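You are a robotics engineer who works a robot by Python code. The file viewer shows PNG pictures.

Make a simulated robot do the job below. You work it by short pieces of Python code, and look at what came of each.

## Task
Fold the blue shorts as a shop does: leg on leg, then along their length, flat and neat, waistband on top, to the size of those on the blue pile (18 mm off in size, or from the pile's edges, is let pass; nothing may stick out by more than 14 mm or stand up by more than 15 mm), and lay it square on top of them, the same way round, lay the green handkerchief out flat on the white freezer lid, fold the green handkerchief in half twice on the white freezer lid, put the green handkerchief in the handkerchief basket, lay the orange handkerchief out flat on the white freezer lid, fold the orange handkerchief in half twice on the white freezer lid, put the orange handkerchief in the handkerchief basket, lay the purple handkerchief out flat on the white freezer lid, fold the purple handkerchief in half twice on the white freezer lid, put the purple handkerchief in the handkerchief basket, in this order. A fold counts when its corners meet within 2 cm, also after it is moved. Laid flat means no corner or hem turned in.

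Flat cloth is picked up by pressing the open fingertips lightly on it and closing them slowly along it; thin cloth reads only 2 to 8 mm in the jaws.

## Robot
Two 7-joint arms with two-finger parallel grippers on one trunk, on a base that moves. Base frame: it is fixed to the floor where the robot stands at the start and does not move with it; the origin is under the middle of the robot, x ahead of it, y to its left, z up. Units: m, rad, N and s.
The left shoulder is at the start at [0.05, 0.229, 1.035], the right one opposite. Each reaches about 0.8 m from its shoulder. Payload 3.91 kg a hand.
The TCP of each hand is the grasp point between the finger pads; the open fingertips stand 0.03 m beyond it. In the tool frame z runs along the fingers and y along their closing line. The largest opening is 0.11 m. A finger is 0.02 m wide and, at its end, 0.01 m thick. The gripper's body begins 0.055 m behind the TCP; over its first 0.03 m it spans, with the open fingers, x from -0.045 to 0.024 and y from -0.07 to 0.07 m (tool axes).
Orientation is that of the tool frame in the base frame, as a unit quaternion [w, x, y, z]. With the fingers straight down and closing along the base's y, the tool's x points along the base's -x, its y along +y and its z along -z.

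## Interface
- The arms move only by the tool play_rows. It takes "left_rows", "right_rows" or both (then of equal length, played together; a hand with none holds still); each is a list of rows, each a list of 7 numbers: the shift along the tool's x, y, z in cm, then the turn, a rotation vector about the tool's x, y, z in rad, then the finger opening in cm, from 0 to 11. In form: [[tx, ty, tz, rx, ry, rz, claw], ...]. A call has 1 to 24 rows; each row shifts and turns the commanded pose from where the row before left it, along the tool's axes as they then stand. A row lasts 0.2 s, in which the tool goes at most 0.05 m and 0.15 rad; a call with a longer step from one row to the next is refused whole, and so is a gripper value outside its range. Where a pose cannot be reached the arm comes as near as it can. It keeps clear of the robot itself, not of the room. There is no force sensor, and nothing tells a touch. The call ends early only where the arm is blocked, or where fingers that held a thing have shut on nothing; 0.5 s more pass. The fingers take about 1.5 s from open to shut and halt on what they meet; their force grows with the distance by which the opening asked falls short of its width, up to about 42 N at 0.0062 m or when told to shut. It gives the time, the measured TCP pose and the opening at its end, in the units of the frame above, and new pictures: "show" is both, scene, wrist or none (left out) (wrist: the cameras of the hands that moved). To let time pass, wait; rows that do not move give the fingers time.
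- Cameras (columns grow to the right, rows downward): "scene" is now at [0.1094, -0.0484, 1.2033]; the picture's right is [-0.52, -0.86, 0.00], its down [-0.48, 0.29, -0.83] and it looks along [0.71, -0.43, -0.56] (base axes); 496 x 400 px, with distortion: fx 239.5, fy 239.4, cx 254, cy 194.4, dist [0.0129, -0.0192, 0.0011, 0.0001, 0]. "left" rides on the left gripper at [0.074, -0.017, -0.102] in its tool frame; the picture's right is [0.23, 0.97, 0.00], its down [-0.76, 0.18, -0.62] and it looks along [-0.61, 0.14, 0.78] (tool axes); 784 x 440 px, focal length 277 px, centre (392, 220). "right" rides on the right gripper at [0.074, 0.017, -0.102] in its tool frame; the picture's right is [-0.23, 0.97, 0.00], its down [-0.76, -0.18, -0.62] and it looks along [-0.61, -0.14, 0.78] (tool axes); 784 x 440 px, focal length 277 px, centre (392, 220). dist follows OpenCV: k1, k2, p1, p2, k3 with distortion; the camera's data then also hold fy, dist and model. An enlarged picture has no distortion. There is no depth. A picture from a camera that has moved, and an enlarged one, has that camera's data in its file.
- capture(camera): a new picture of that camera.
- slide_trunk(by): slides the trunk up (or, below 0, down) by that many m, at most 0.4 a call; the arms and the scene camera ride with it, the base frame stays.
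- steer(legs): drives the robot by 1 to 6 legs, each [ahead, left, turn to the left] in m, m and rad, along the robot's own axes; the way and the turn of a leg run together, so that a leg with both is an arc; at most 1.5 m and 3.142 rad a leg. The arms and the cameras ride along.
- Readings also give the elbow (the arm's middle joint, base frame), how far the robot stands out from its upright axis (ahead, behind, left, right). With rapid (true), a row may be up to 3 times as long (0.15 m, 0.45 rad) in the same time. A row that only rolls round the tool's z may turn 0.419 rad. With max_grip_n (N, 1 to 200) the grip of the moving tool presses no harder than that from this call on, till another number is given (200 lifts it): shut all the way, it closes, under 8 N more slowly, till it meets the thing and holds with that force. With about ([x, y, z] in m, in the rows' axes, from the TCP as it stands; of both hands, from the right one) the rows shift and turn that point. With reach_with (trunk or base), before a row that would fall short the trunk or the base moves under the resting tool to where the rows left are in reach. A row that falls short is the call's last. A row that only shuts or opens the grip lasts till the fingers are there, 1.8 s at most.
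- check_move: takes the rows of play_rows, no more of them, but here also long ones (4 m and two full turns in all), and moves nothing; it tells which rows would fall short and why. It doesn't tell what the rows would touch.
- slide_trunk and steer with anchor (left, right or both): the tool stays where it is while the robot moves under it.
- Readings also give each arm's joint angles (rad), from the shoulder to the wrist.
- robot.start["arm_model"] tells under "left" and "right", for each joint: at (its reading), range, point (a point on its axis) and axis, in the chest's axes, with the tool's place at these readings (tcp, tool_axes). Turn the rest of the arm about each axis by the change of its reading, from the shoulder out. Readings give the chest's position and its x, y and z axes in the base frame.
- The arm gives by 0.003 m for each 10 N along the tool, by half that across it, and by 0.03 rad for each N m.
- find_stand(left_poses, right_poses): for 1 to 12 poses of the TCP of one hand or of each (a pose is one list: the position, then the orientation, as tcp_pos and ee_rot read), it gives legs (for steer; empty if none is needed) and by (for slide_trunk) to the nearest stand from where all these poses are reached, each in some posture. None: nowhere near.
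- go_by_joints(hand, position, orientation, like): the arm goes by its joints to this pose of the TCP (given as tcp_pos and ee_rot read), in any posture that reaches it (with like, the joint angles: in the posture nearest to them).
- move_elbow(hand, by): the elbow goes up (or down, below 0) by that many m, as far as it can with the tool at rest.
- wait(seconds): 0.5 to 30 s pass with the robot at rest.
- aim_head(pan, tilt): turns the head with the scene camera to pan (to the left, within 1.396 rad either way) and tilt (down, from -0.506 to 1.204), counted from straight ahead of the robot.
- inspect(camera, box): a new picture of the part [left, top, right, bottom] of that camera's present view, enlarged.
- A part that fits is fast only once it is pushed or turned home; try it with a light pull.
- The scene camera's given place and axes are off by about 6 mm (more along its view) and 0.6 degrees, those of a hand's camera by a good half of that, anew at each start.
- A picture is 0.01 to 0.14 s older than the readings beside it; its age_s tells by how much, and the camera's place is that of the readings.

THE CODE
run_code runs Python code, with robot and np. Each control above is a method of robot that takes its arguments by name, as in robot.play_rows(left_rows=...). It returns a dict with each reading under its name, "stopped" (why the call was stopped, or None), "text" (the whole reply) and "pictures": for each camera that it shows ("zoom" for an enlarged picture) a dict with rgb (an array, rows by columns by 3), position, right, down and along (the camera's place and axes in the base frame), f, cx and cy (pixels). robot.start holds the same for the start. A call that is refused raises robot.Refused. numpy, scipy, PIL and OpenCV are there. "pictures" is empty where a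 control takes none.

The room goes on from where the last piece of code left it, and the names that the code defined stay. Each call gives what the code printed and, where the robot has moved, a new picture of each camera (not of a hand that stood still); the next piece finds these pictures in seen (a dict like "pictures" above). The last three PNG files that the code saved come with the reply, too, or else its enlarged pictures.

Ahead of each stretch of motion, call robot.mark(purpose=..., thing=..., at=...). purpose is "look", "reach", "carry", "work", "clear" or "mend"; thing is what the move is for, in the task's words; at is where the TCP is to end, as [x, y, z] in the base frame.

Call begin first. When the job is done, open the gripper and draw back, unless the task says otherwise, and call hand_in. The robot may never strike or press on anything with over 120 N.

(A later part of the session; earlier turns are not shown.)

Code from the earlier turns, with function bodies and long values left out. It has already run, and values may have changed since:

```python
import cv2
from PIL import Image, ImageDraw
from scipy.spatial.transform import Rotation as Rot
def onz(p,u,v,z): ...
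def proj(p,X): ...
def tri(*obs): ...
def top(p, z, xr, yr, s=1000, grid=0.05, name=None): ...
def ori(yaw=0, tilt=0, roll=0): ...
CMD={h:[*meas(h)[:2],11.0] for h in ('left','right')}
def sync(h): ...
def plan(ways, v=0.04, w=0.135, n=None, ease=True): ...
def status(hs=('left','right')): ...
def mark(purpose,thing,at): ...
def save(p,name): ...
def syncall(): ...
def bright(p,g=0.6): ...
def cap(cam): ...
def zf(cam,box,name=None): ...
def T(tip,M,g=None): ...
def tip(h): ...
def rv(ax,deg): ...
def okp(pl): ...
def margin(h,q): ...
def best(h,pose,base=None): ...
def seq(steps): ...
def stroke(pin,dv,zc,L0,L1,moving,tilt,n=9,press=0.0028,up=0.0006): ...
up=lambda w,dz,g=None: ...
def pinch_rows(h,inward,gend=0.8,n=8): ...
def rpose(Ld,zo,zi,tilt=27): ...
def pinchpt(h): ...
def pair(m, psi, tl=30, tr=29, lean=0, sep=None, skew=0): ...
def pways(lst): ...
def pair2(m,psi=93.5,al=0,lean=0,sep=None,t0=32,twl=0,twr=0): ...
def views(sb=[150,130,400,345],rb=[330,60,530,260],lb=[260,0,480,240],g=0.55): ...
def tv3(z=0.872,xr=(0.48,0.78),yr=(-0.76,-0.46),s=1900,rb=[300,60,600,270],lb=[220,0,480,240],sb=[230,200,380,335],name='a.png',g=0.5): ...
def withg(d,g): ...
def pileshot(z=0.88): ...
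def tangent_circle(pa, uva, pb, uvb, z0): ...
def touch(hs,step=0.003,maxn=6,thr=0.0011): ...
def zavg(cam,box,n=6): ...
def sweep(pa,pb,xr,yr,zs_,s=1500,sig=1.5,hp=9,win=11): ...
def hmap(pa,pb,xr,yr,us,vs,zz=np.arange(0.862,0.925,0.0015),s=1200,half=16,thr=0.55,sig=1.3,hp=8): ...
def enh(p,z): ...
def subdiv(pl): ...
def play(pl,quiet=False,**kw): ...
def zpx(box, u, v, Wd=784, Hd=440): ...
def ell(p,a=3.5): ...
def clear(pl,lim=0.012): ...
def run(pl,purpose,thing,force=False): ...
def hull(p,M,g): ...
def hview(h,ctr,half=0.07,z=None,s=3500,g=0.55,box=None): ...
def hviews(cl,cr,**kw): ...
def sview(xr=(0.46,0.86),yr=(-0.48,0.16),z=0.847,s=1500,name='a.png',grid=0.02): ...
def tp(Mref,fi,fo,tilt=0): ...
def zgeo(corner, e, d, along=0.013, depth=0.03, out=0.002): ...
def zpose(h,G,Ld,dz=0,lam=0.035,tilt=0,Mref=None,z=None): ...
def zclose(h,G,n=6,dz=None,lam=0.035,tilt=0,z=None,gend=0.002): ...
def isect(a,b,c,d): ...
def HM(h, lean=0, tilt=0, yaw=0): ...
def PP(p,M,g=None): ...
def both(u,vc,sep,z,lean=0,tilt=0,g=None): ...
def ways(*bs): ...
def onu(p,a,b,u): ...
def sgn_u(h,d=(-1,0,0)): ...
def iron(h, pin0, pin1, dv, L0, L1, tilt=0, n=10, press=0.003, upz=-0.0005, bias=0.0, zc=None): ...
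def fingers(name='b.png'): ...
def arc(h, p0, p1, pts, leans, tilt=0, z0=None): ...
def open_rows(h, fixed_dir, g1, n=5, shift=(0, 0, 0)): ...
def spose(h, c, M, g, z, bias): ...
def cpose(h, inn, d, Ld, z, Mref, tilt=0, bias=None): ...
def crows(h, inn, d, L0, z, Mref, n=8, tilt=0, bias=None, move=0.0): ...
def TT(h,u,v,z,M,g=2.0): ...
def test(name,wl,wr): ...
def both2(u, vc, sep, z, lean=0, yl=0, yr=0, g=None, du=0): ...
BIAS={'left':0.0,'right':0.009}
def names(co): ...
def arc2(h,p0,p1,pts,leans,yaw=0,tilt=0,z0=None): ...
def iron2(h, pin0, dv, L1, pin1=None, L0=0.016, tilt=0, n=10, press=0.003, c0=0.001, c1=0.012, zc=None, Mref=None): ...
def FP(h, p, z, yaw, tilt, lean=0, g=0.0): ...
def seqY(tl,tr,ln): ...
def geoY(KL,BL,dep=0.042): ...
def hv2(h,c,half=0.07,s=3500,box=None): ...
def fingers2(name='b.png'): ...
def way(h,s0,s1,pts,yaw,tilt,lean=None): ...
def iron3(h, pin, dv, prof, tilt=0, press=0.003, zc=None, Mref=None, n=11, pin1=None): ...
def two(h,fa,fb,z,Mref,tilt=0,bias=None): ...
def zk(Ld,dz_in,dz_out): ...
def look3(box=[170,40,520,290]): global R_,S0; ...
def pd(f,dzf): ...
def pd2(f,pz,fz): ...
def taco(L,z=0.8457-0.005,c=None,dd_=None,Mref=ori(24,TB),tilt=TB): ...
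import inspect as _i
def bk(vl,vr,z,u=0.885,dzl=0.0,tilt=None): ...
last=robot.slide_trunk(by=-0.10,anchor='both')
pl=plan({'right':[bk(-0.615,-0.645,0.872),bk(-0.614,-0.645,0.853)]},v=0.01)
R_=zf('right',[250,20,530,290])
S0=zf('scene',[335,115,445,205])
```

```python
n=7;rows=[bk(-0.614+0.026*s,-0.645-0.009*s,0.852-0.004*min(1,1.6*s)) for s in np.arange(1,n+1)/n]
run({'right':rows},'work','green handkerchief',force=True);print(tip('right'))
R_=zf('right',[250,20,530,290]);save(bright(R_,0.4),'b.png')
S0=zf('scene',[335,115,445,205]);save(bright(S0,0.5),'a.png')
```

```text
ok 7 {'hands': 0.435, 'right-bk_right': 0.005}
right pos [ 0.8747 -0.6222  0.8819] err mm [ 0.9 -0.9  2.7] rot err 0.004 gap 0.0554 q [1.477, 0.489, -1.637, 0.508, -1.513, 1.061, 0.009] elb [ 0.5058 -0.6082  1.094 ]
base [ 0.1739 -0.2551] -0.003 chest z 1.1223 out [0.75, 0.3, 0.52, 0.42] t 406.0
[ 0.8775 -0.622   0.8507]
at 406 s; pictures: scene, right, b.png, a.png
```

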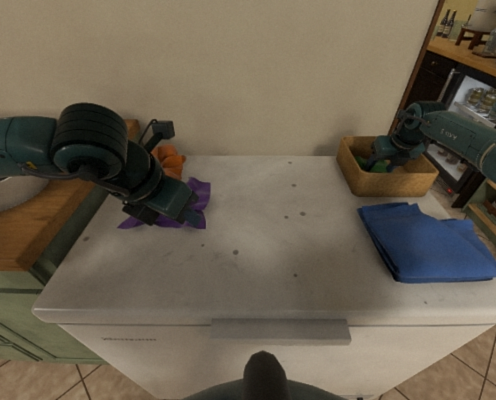

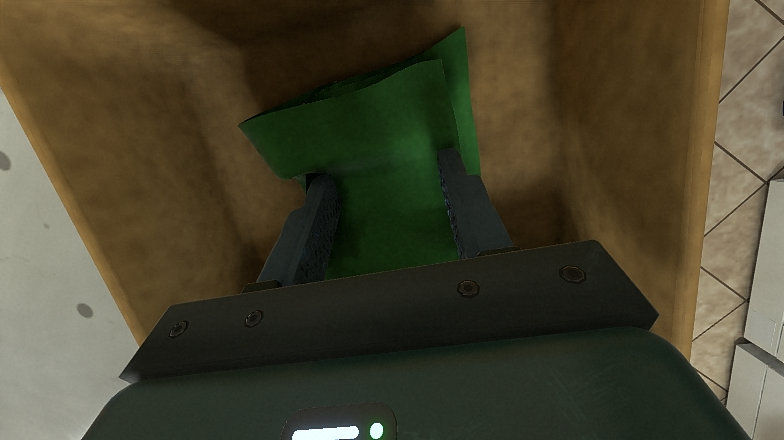

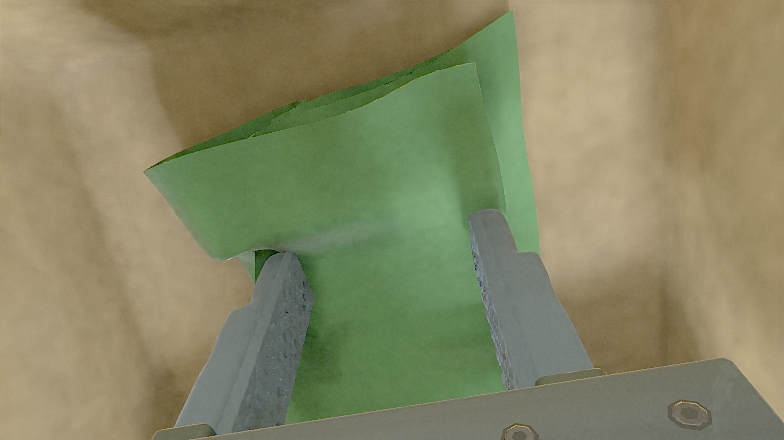

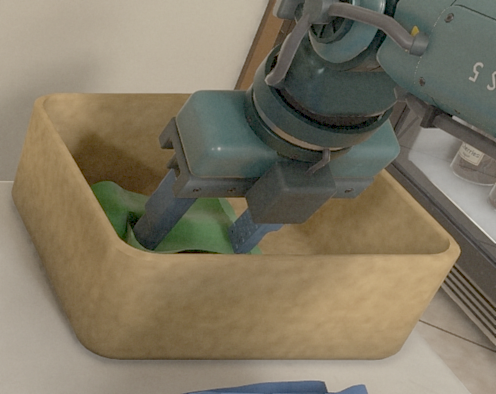

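```python
n=6;rows=[bk(-0.588+0.028*s,-0.654-0.004*s,0.8475,dzl=0.004*min(1,2.5*s)) for s in np.arange(1,n+1)/n]
run({'right':rows},'work','green handkerchief',force=True);print(tip('right'))
R_=zf('right',[220,10,560,290]);save(bright(R_,0.4),'b.png')
top(bright(R_,0.42),0.852,(0.79,0.98),(-0.72,-0.52),s=3500,grid=0.02,name='c.png')
S0=zf('scene',[335,115,445,205]);save(bright(S0,0.5),'a.png')
```

```text
ok 6 {'hands': 0.432, 'right-bk_left': 0.007}
right pos [ 0.8741 -0.6112  0.883 ] err mm [ 0.3 -0.7  2.3] rot err 0.014 gap 0.0879 q [1.475, 0.496, -1.623, 0.538, -1.497, 1.063, 0.009] elb [ 0.5045 -0.6107  1.094 ]
base [ 0.1739 -0.2551] -0.003 chest z 1.1223 out [0.75, 0.3, 0.52, 0.42] t 407.5
[ 0.877  -0.61    0.8518]
at 408 s; pictures: scene, right, b.png, c.png, a.png
```

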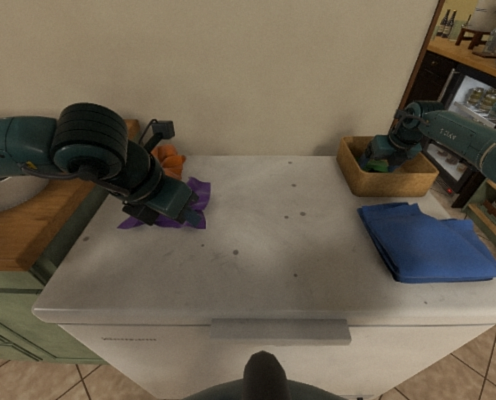

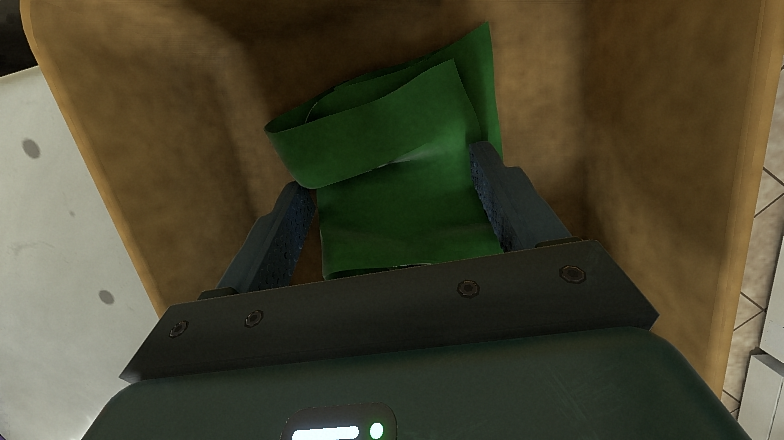

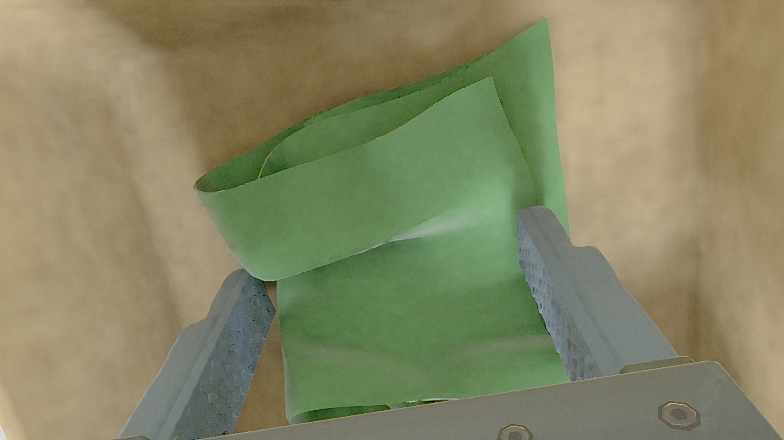

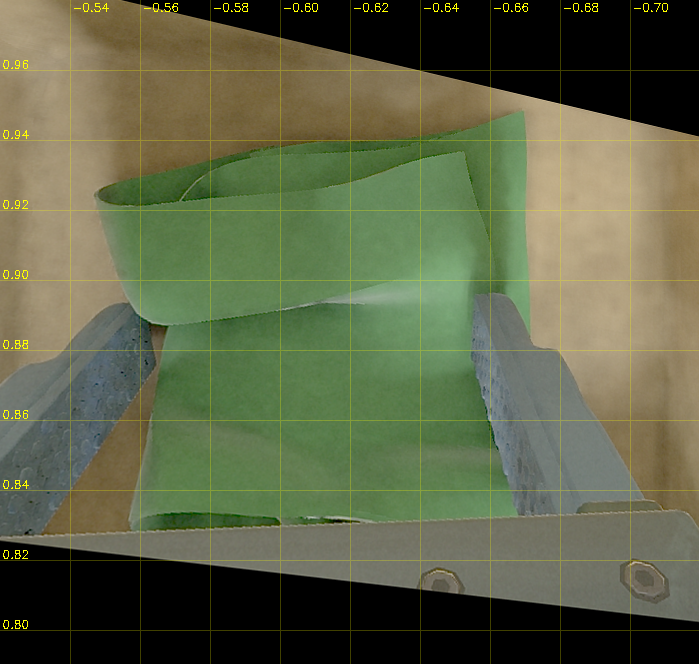

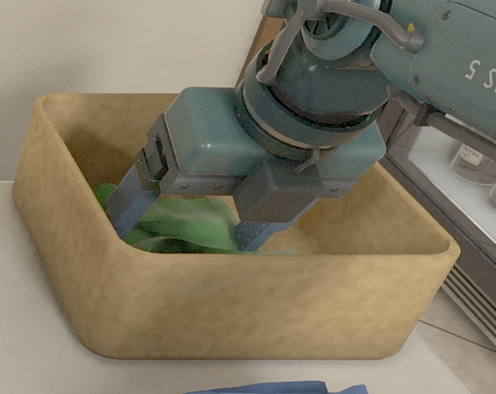

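```python
pl=plan({'right':[bk(-0.562,-0.660,0.868,dzl=0.002),bk(-0.585,-0.655,0.895,u=0.89,tilt=22)]},v=0.015)
run(pl,'clear','green handkerchief',force=True)
R1=R_=zf('right',[260,30,520,290]);save(bright(R_,0.38),'b.png')
top(bright(R_,0.42),0.852,(0.79,0.98),(-0.72,-0.52),s=3500,grid=0.02,name='c.png')
S0=zf('scene',[345,135,415,185]);save(bright(S0,0.5),'a.png')
```

```text
ok 4 {'hands': 0.425}
right pos [ 0.8786 -0.6206  0.9251] err mm [-0.2 -0.4 -1.1] rot err 0.007 gap 0.0603 q [1.55, 0.483, -1.627, 0.499, -1.511, 1.141, 0.002] elb [ 0.5077 -0.6077  1.115 ]
base [ 0.1739 -0.255 ] -0.002 chest z 1.1223 out [0.76, 0.3, 0.52, 0.42] t 408.7
at 409 s; pictures: scene, right, b.png, c.png, a.png
```

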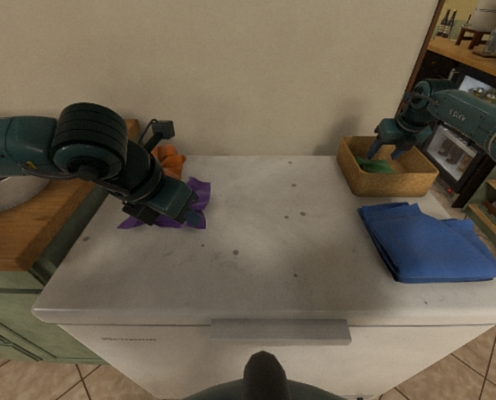

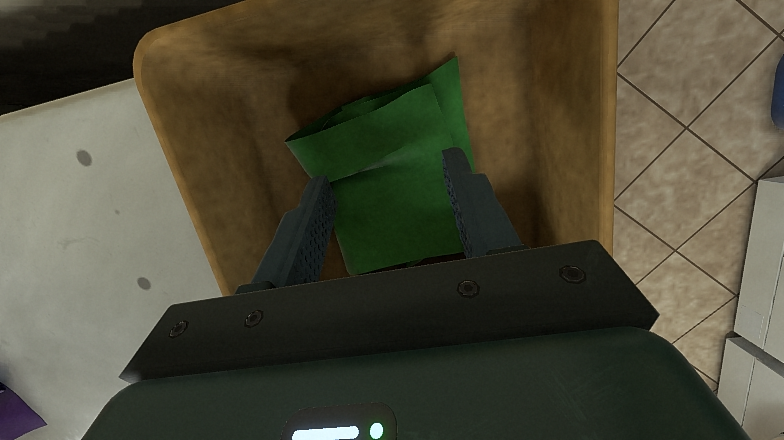

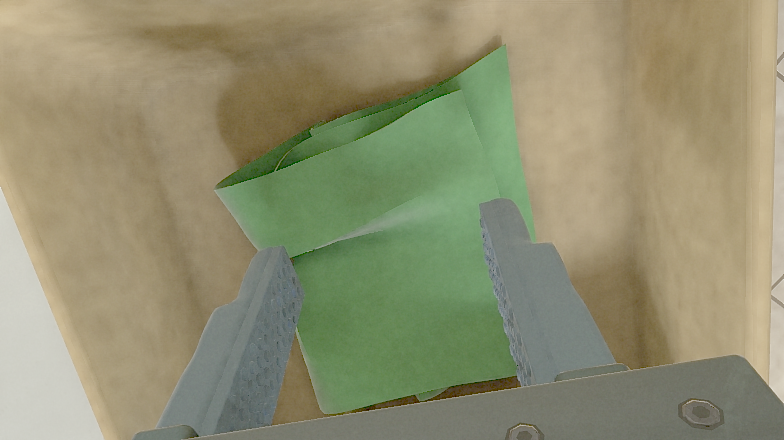

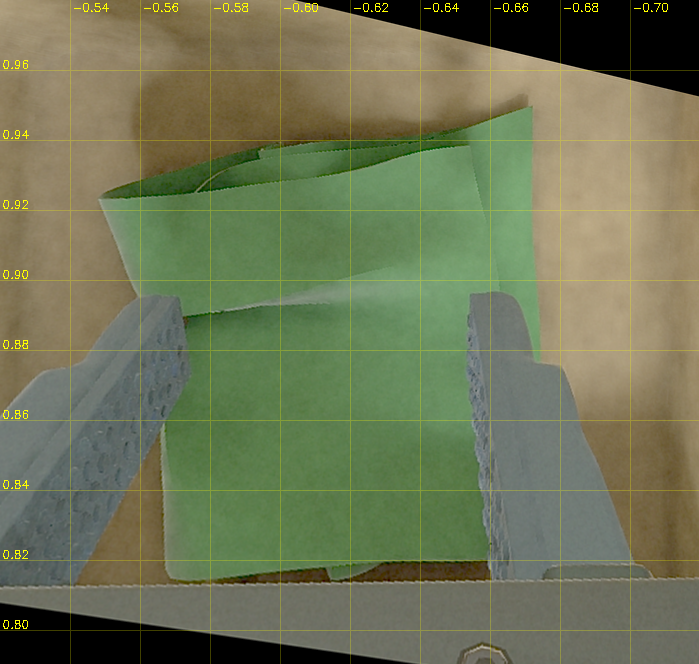

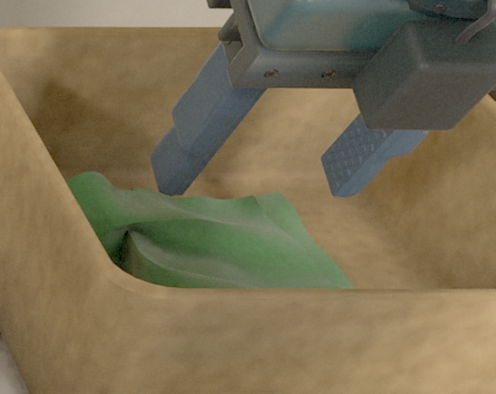

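```python
R2=zf('right',[385,40,485,120]);save(bright(R2,0.33),'b.png')
R3=zf('right',[280,70,420,170]);save(bright(R3,0.33),'a.png')
R4=zf('right',[340,210,520,300]);save(bright(R4,0.33),'c.png');print(R2['position'])
```

```text
[ 0.91   -0.6423  1.0469]
at 409 s; pictures: b.png, a.png, c.png
```

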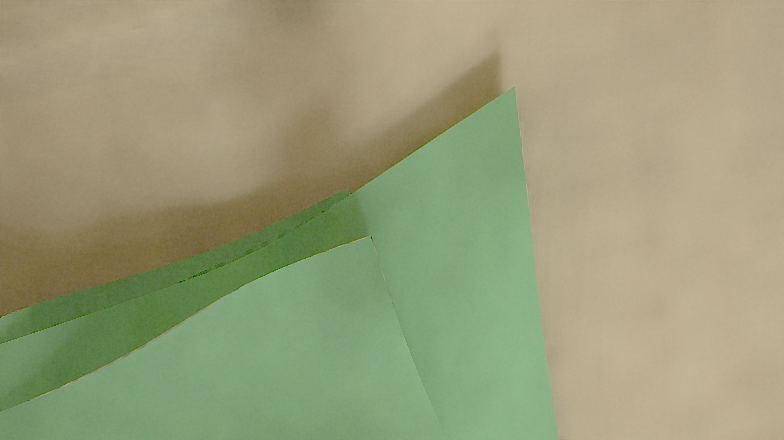

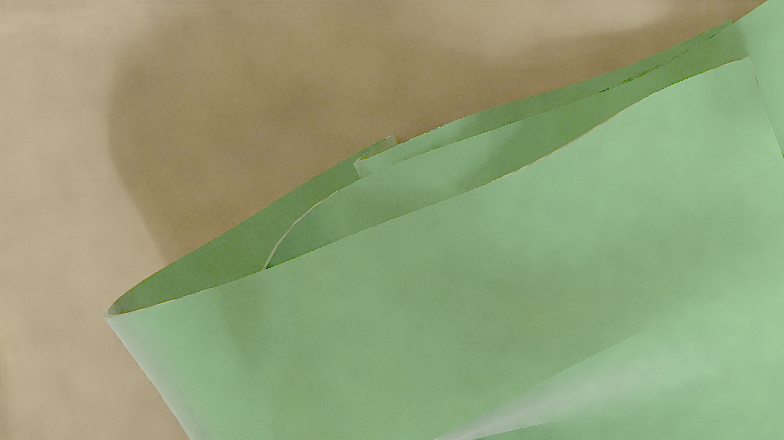

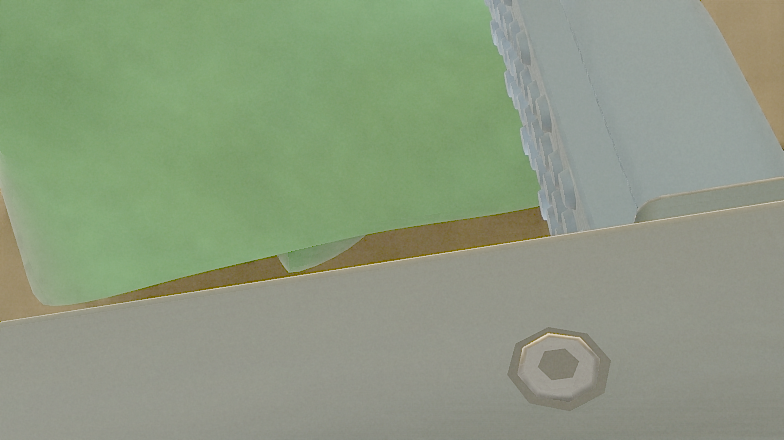

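```python
for nm,px in dict(c1=(370,237),c2=(515,87),c3=(350,190)).items(): print(nm,[np.round(onz(R2,*px,z),4) for z in (0.851,0.858)])
S1=zf('scene',[365,150,395,174]);save(bright(S1,0.45),'a.png')
print(robot.start['stands out']);print(robot.start['text'][:1500]);print(last['text'][:1500])
L_=cap('left');save(bright(L_),'b.png')
```

```text
c1 [array([ 0.9384, -0.6543,  0.851 ]), array([ 0.9374, -0.6538,  0.858 ])]
c2 [array([ 0.9499, -0.6724,  0.851 ]), array([ 0.9485, -0.6714,  0.858 ])]
c3 [array([ 0.9437, -0.6528,  0.851 ]), array([ 0.9425, -0.6525,  0.858 ])]
[0.46, 0.3, 0.3, 0.5]
clock: 0.0
left_tcp_pos: [0.4104, -0.0498, 1.1015]
left_ee_rot: [-0.002, 0.003, 1.0, 0.0]
left_finger_gap: 0.1099
left_joint angles: [2.307, 0.024, -1.751, 1.216, -0.826, 1.696, -1.976]
left_elbow: [0.282, 0.2171, 1.2412]
right_tcp_pos: [0.3228, -0.3601, 1.1838]
right_ee_rot: [-0.004, -0.001, 1.0, 0.001]
right_finger_gap: 0.1099
right_joint angles: [0.08, 2.414, 0.358, 1.592, -0.665, 1.873, -2.85]
right_elbow: [0.0499, -0.4302, 1.2709]
trunk travel left (down, up): [-0.255, 0.248]
robot x, y, heading: [0.0002, 0.0008, 0.002]
stands out: [0.46, 0.3, 0.3, 0.5]
chest position: [0.0, -0.0001, 1.0346]
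chest axes: [[1.0, 0.0, 0.0], [0.0, 1.0, 0.0], [0.0, 0.0, 1.0]]
head pan, tilt: [-0.545, 0.592]
clock: 408.7
left_tcp_pos: [0.5161, -0.3114, 0.9875]
left_ee_rot: [0.091, 0.887, -0.407, 0.197]
left_finger_gap: 0.0299
left_joint angles: [1.848, 0.88, -1.74, 2.238, -1.74, 1.208, 0.888]
left_elbow: [0.476, 0.05, 1.1781]
right_tcp_pos: [0.6248, -0.8756, 0.9251]
right_ee_rot: [0.025, 0.969, -0.161, 0.188]
right_finger_gap: 0.0603
right_joint angles: [1.55, 0.483, -1.627, 0.499, -1.511, 1.141, 0.002]
right_elbow: [0.2789, -0.7411, 1.115]
right joints allow a turn about the tool's z of: [2.967, -2.967]
trunk travel left (down, up): [-0.343, 0.16]
robot x, y, heading: [0.0801, -0.2981, -0.338]
stands out: [0.76, 0.3, 0.52, 0.42]
chest position: [0.083, -0.2943, 1.1223]
chest axes: [[0.943, -0.3329, 0.0], [0.3329, 0.943, 0.0], [0.0, 0.0, 1.0]]
head pan, tilt: [-0.002, 0.719]
at 409 s; pictures: a.png, b.png
```

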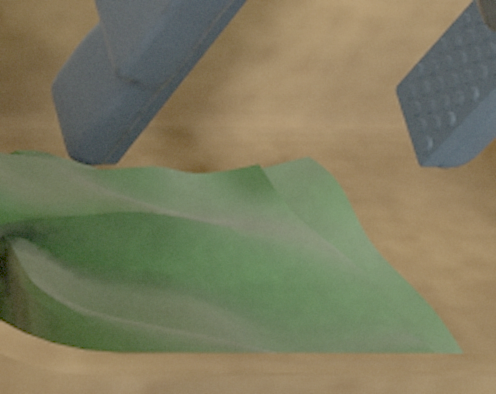

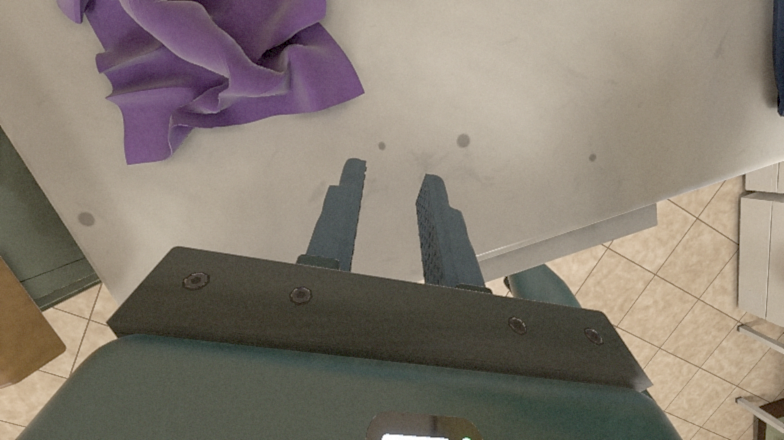

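```python
print(tri((R2,370,237),(S1,260,165)),tri((R2,515,87),(S1,310,157)))
Lz=zf('left',[470,230,630,330]);save(bright(Lz,0.5),'a.png')
top(bright(L_,0.5),0.2,(0.0,0.7),(-0.9,0.1),s=800,grid=0.1,name='b.png');print(L_['position'])
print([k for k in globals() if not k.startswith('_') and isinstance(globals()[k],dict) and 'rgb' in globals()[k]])
print(robot.start['pictures'].keys())
for k in ('left','right'): save(bright(robot.start['pictures'][k]),'s_%s.png'%k)
Image.fromarray(np.vstack([bright(robot.start['pictures'][k])['rgb'] for k in ('left','right')])).save('c.png')
```

```text
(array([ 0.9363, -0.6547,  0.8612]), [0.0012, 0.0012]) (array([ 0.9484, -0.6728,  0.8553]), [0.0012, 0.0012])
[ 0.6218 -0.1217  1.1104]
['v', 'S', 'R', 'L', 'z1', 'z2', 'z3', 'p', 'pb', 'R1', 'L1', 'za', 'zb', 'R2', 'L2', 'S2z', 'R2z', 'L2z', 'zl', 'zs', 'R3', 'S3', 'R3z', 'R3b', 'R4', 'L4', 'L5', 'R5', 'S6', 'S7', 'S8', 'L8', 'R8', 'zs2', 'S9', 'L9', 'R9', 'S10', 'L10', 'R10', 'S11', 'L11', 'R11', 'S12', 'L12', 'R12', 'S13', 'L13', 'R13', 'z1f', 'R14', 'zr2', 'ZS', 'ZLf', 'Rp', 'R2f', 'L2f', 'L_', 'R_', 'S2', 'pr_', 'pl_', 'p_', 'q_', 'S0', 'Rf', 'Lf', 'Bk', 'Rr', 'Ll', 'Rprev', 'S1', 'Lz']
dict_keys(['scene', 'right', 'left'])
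at 409 s; pictures: s_left.png, s_right.png, c.png
```

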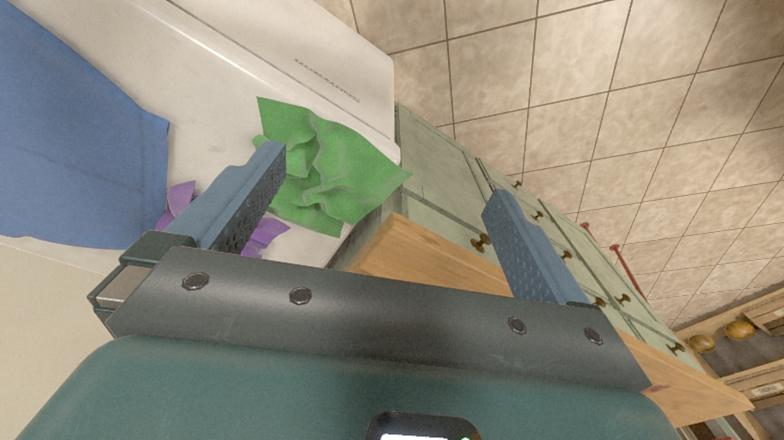

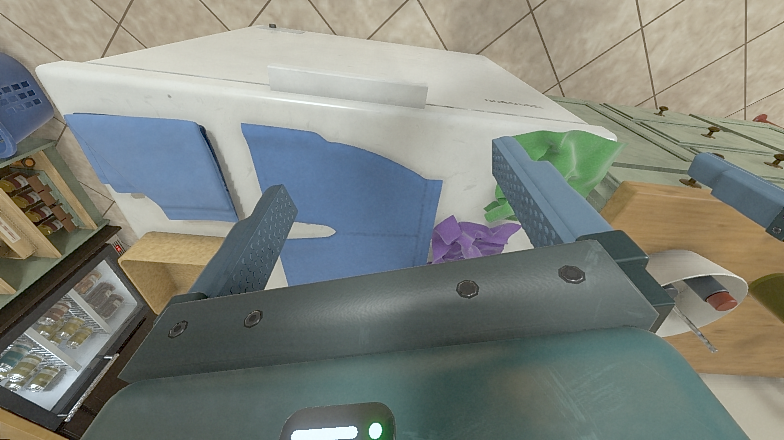

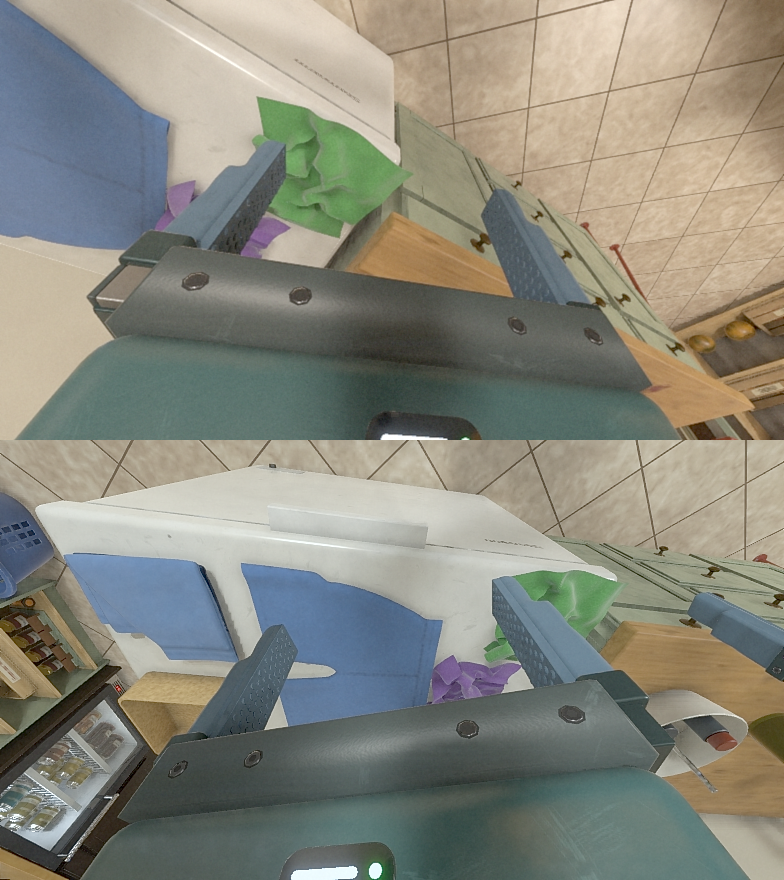

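View /tmp/b.png

```text
The path /tmp/b.png does not exist. Please provide a valid path.
```

```python
save(bright(Lz,0.5),'a.png')
top(bright(L_,0.5),0.2,(0.0,0.7),(-0.9,0.1),s=800,grid=0.1,name='b.png')
import os;print(os.getcwd())
```

```text
/workdir/runs/start0
at 409 s; pictures: a.png, b.png
```

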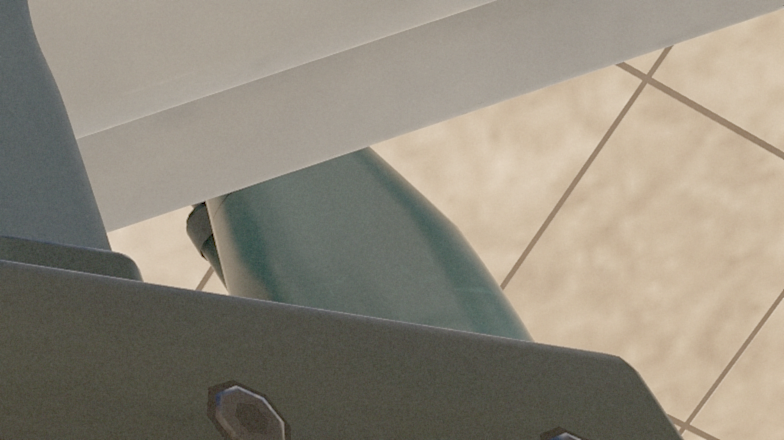

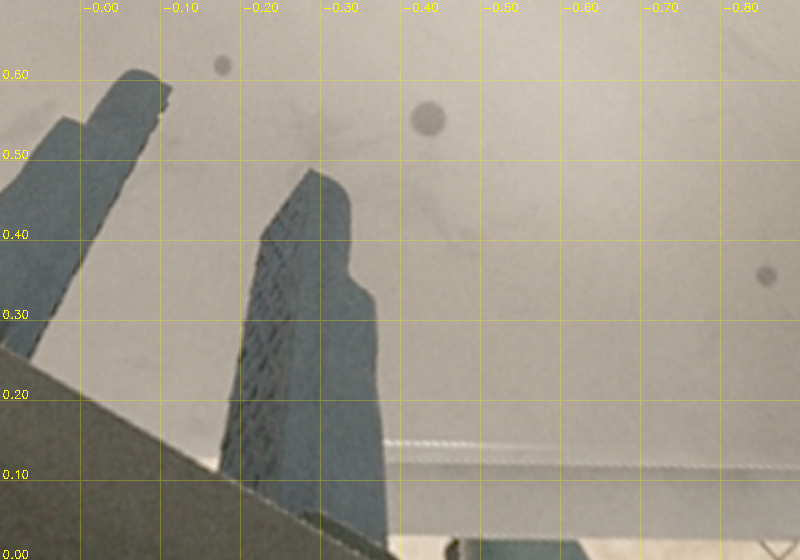

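```python
top(bright(L_,0.5),0.15,(-0.5,0.3),(-1.6,0.1),s=500,grid=0.1,name='b.png')
Rr=cap('right');top(bright(Rr,0.6),0.0,(-0.2,1.6),(-2.2,-0.5),s=450,grid=0.2,name='c.png')
```

```text
at 409 s; pictures: b.png, c.png
```

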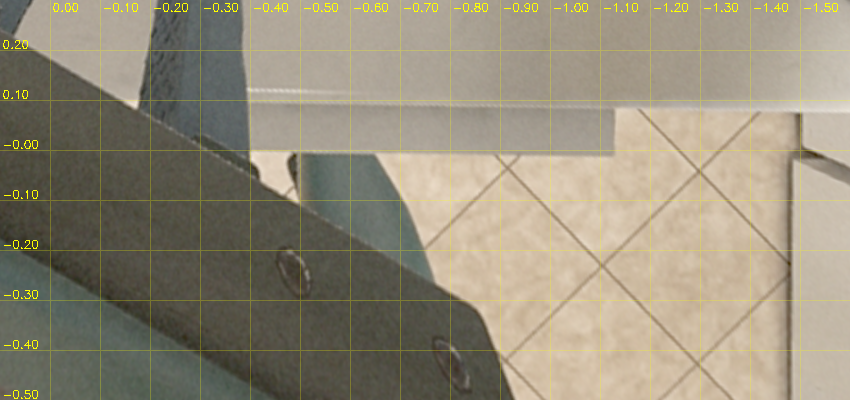

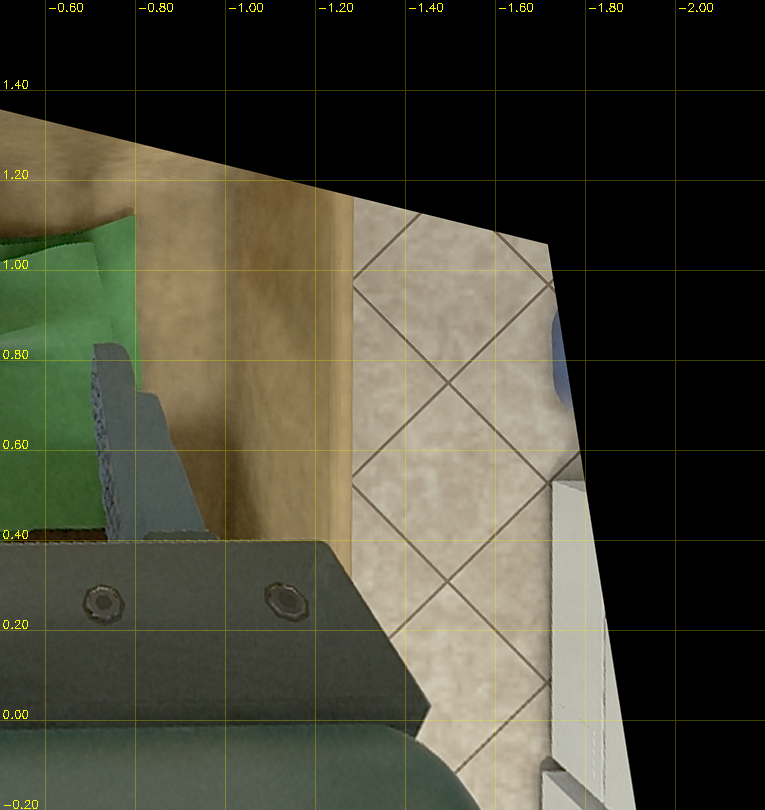

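```python
R5=zf('right',[300,45,470,175])
im=top(bright(R5,0.33),0.855,(0.885,0.96),(-0.69,-0.54),s=7000,grid=0.01)
g=im.astype(float);Image.fromarray(im).save('a.png')
# contrast-stretched copy
im2=top(bright(R5,0.4),0.855,(0.885,0.96),(-0.69,-0.54),s=7000,grid=0);gch=im2[...,1].astype(float);gch=np.clip((gch-90)/(190-90),0,1)*255
Image.fromarray(gch.astype(np.uint8)).save('b.png')
```

```text
at 409 s; pictures: a.png, b.png
```

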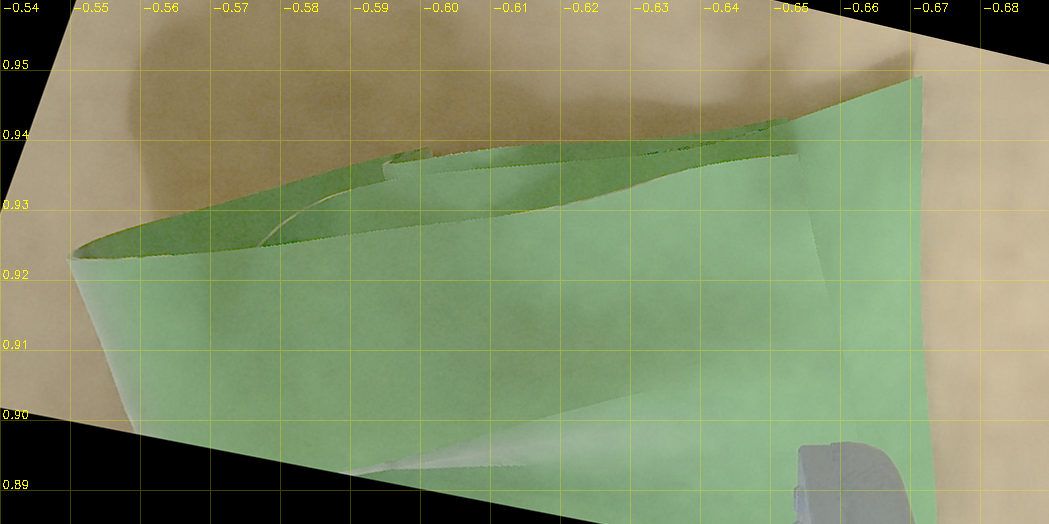

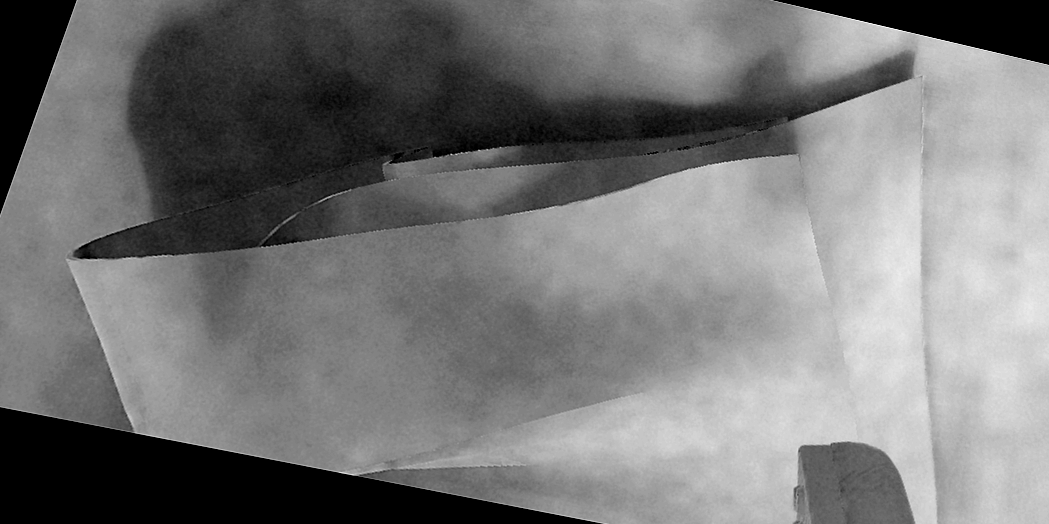

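```python
def e2(fl,fr,z,tilt,dzl=0.0,h='right'):
    # lowest (near) fingertip edges at fl (left finger) and fr; dzl: left finger higher by that
    fl,fr=np.array(fl,float),np.array(fr,float);d=fl-fr;Ld=np.linalg.norm(d);yaw=np.degrees(np.arctan2(-d[0],d[1]))
    M=ori(yaw,tilt)@Rot.from_euler('x',BIAS[h]+dzl/Ld/np.cos(np.radians(tilt))).as_matrix()
    if dzl: # keep the closing line's heading
        y=M[:,1];e=np.arctan2(-(-y[0]),-y[1])-np.radians(yaw);M=rv([0,0,1],-np.degrees(e))@M
    return T((*((fl+fr)/2),z+dzl/2),M,(Ld-0.01)*100)
pin=(0.9325,-0.603)
for tl in (32,36,40,44):
    ws=[e2(pin,(0.921,-0.637),0.875,tl),e2(pin,(0.921,-0.637),0.846,tl),e2(pin,(0.925,-0.652),0.846,tl)]
    pl=plan({'right':ws},v=0.01,w=0.1);print(tl,clear(pl,0.02),okp(pl))
    ws=[e2((0.918,-0.60),(0.918,-0.662),0.846,tl)]
    print('  ',clear({'right':ws},0.02),okp({'right':ws}))
```

```text
32 {'hands': 0.41, 'right-bk_left': 0.001, 'right-bk_right': 0.012} right hand would fall short: row 7, 10 (row 7: the arm is stretched; short by 0.007 m and 0.0 rad; the last pose is in reach with the trunk moved by -
   {'hands': 0.449, 'right-bk_right': 0.002} ok
36 {'hands': 0.403, 'right-bk_left': -0.0, 'right-bk_right': 0.012} ok
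   {'hands': 0.444, 'right-bk_right': 0.002} ok
40 {'hands': 0.396, 'right-bk_near': 0.019, 'right-bk_left': -0.002, 'right-bk_right': 0.012} ok
   {'hands': 0.441, 'right-bk_near': 0.01, 'right-bk_right': 0.002} ok
44 {'hands': 0.393, 'right-lid': 0.019, 'right-bk_near': 0.012, 'right-bk_left': -0.003, 'right-bk_right': 0.012} ok
   {'hands': 0.438, 'right-lid': 0.019, 'right-bk_near': -0.001, 'right-bk_right': 0.002} ok
at 409 s; pictures: scene
```

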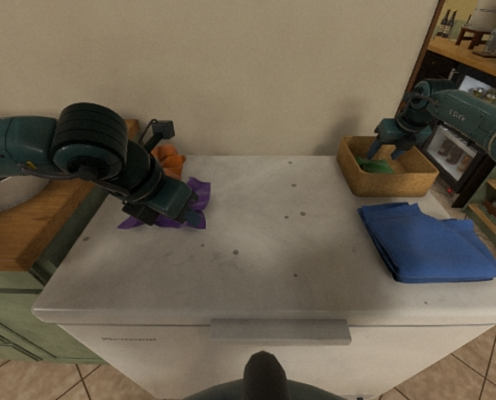

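```python
TK=36;pin=(0.933,-0.606);dr0=(0.928,-0.641)
pl=plan({'right':[e2((0.925,-0.600),(0.922,-0.644),0.888,32),e2(pin,dr0,0.868,TK)]},v=0.012,w=0.08)
print(clear({'right':[e2(pin,dr0,0.846,TK)]},0.02))
run(pl,'mend','green handkerchief',force=True)
def lookb(z=0.855,box=[290,60,490,230],ur=(0.885,0.965),vr=(-0.69,-0.54),marks=()):
    global R_
    R_=zf('right',box);q=bright(R_,0.36);im=q['rgb'].copy()
    for m in marks:
        x,y=proj(R_,[m])[0];cv2.drawMarker(im,(int(x),int(y)),(255,0,0),cv2.MARKER_CROSS,10,1)
    Image.fromarray(im).save('b.png')
    top(q,z,ur,vr,s=6000,grid=0.01,name='c.png')
lookb(marks=[(*pin,0.853),(*dr0,0.853)])
S0=zf('scene',[345,135,415,185]);save(bright(S0,0.5),'a.png')
```

```text
{'hands': 0.431, 'right-bk_left': 0.011, 'right-bk_right': 0.015}
ok 5 {'hands': 0.427, 'right-bk_left': 0.011}
right pos [ 0.9201 -0.6222  0.8965] err mm [-0.1  0.1 -1.1] rot err 0.007 gap 0.0255 q [1.47, 0.431, -1.66, 0.445, -1.599, 0.815, 0.194] elb [ 0.513  -0.5923  1.0912]
base [ 0.1739 -0.255 ] -0.002 chest z 1.1223 out [0.78, 0.3, 0.52, 0.42] t 410.4
at 410 s; pictures: scene, right, b.png, c.png, a.png
```

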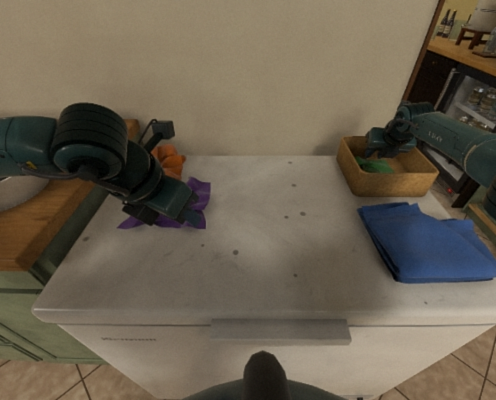

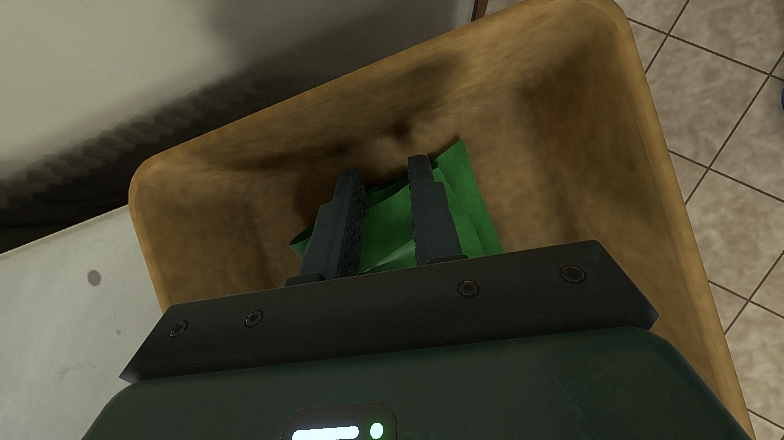

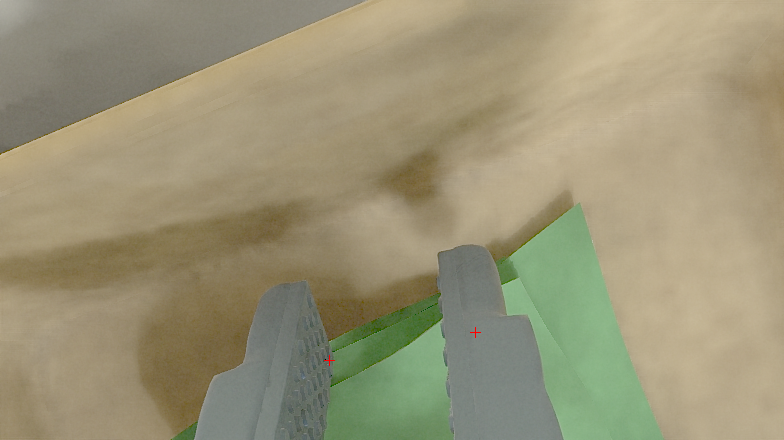

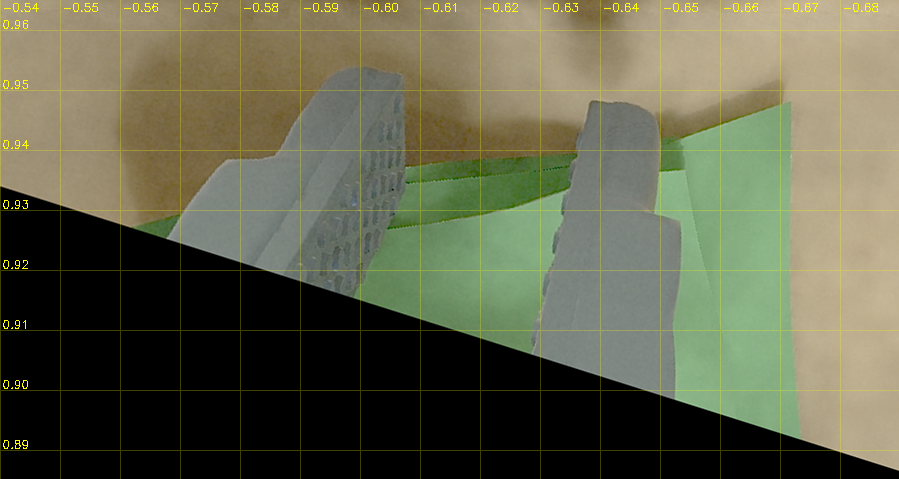

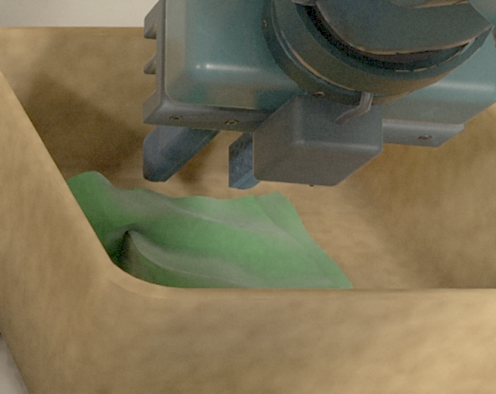

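```python
pin=(0.9315,-0.606);dr0=(0.927,-0.641)
rows=[e2(pin,dr0,z,TK) for z in (0.860,0.853,0.849,0.8465,0.8465)]
run({'right':rows},'mend','green handkerchief',force=True);print(tip('right'))
lookb(box=[280,90,500,260])
S0=zf('scene',[345,135,415,185]);save(bright(S0,0.5),'a.png')
```

```text
ok 5 {'hands': 0.429, 'right-bk_left': 0.011}
right pos [ 0.9195 -0.6223  0.8801] err mm [0.6 0.1 4. ] rot err 0.004 gap 0.0255 q [1.435, 0.415, -1.646, 0.41, -1.585, 0.778, 0.154] elb [ 0.5133 -0.5875  1.0811]
base [ 0.1738 -0.2551] -0.002 chest z 1.1223 out [0.78, 0.3, 0.52, 0.42] t 411.4
[ 0.9299 -0.6234  0.8506]
at 411 s; pictures: scene, right, b.png, c.png, a.png
```

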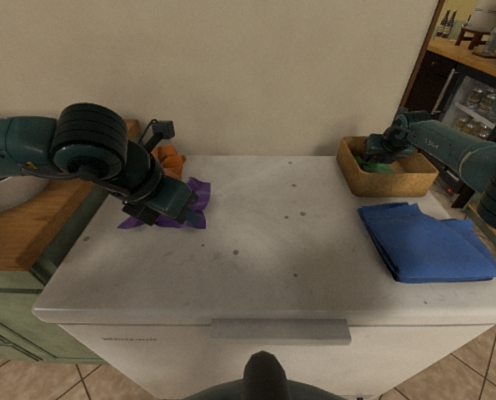

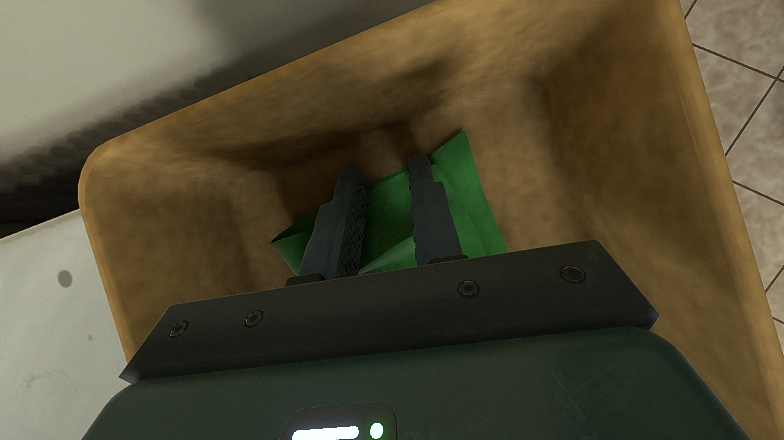

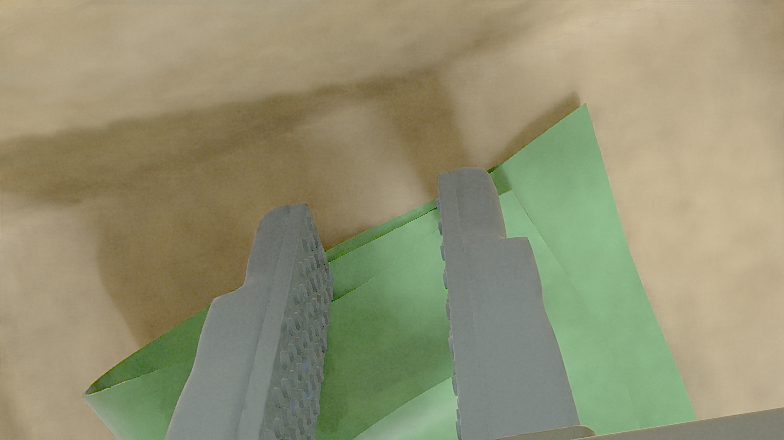

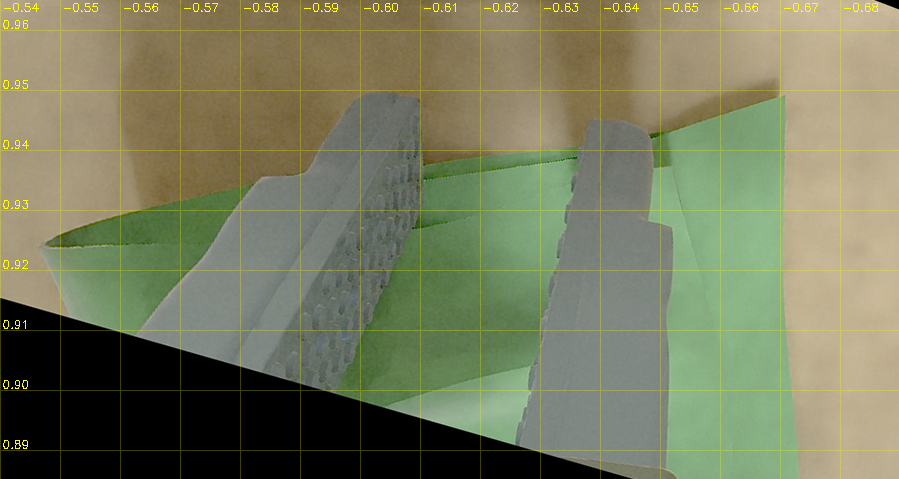

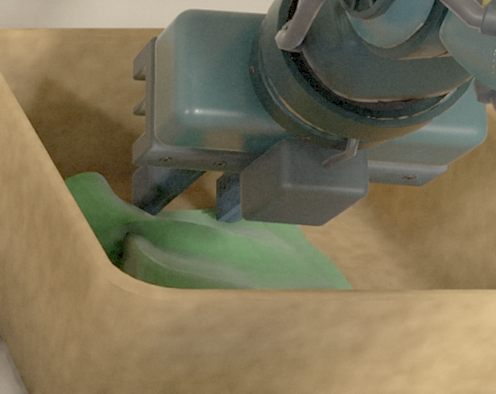

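```python
rows=[e2(pin,(0.927+0.002*s,-0.641-0.008*s),0.8465,TK) for s in (0.4,0.8,1,1)]
run({'right':rows},'mend','green handkerchief',force=True);print(tip('right'))
lookb(box=[280,90,500,260])
```

```text
ok 4 {'hands': 0.435, 'right-bk_right': 0.009}
right pos [ 0.9205 -0.6264  0.8803] err mm [0.6 0.7 4.2] rot err 0.01 gap 0.031 q [1.422, 0.393, -1.592, 0.328, -1.524, 0.784, -0.028] elb [ 0.5153 -0.5807  1.0783]
base [ 0.1739 -0.2551] -0.003 chest z 1.1222 out [0.78, 0.3, 0.52, 0.43] t 413.0
[ 0.931  -0.627   0.8508]
at 413 s; pictures: scene, right, b.png, c.png
```

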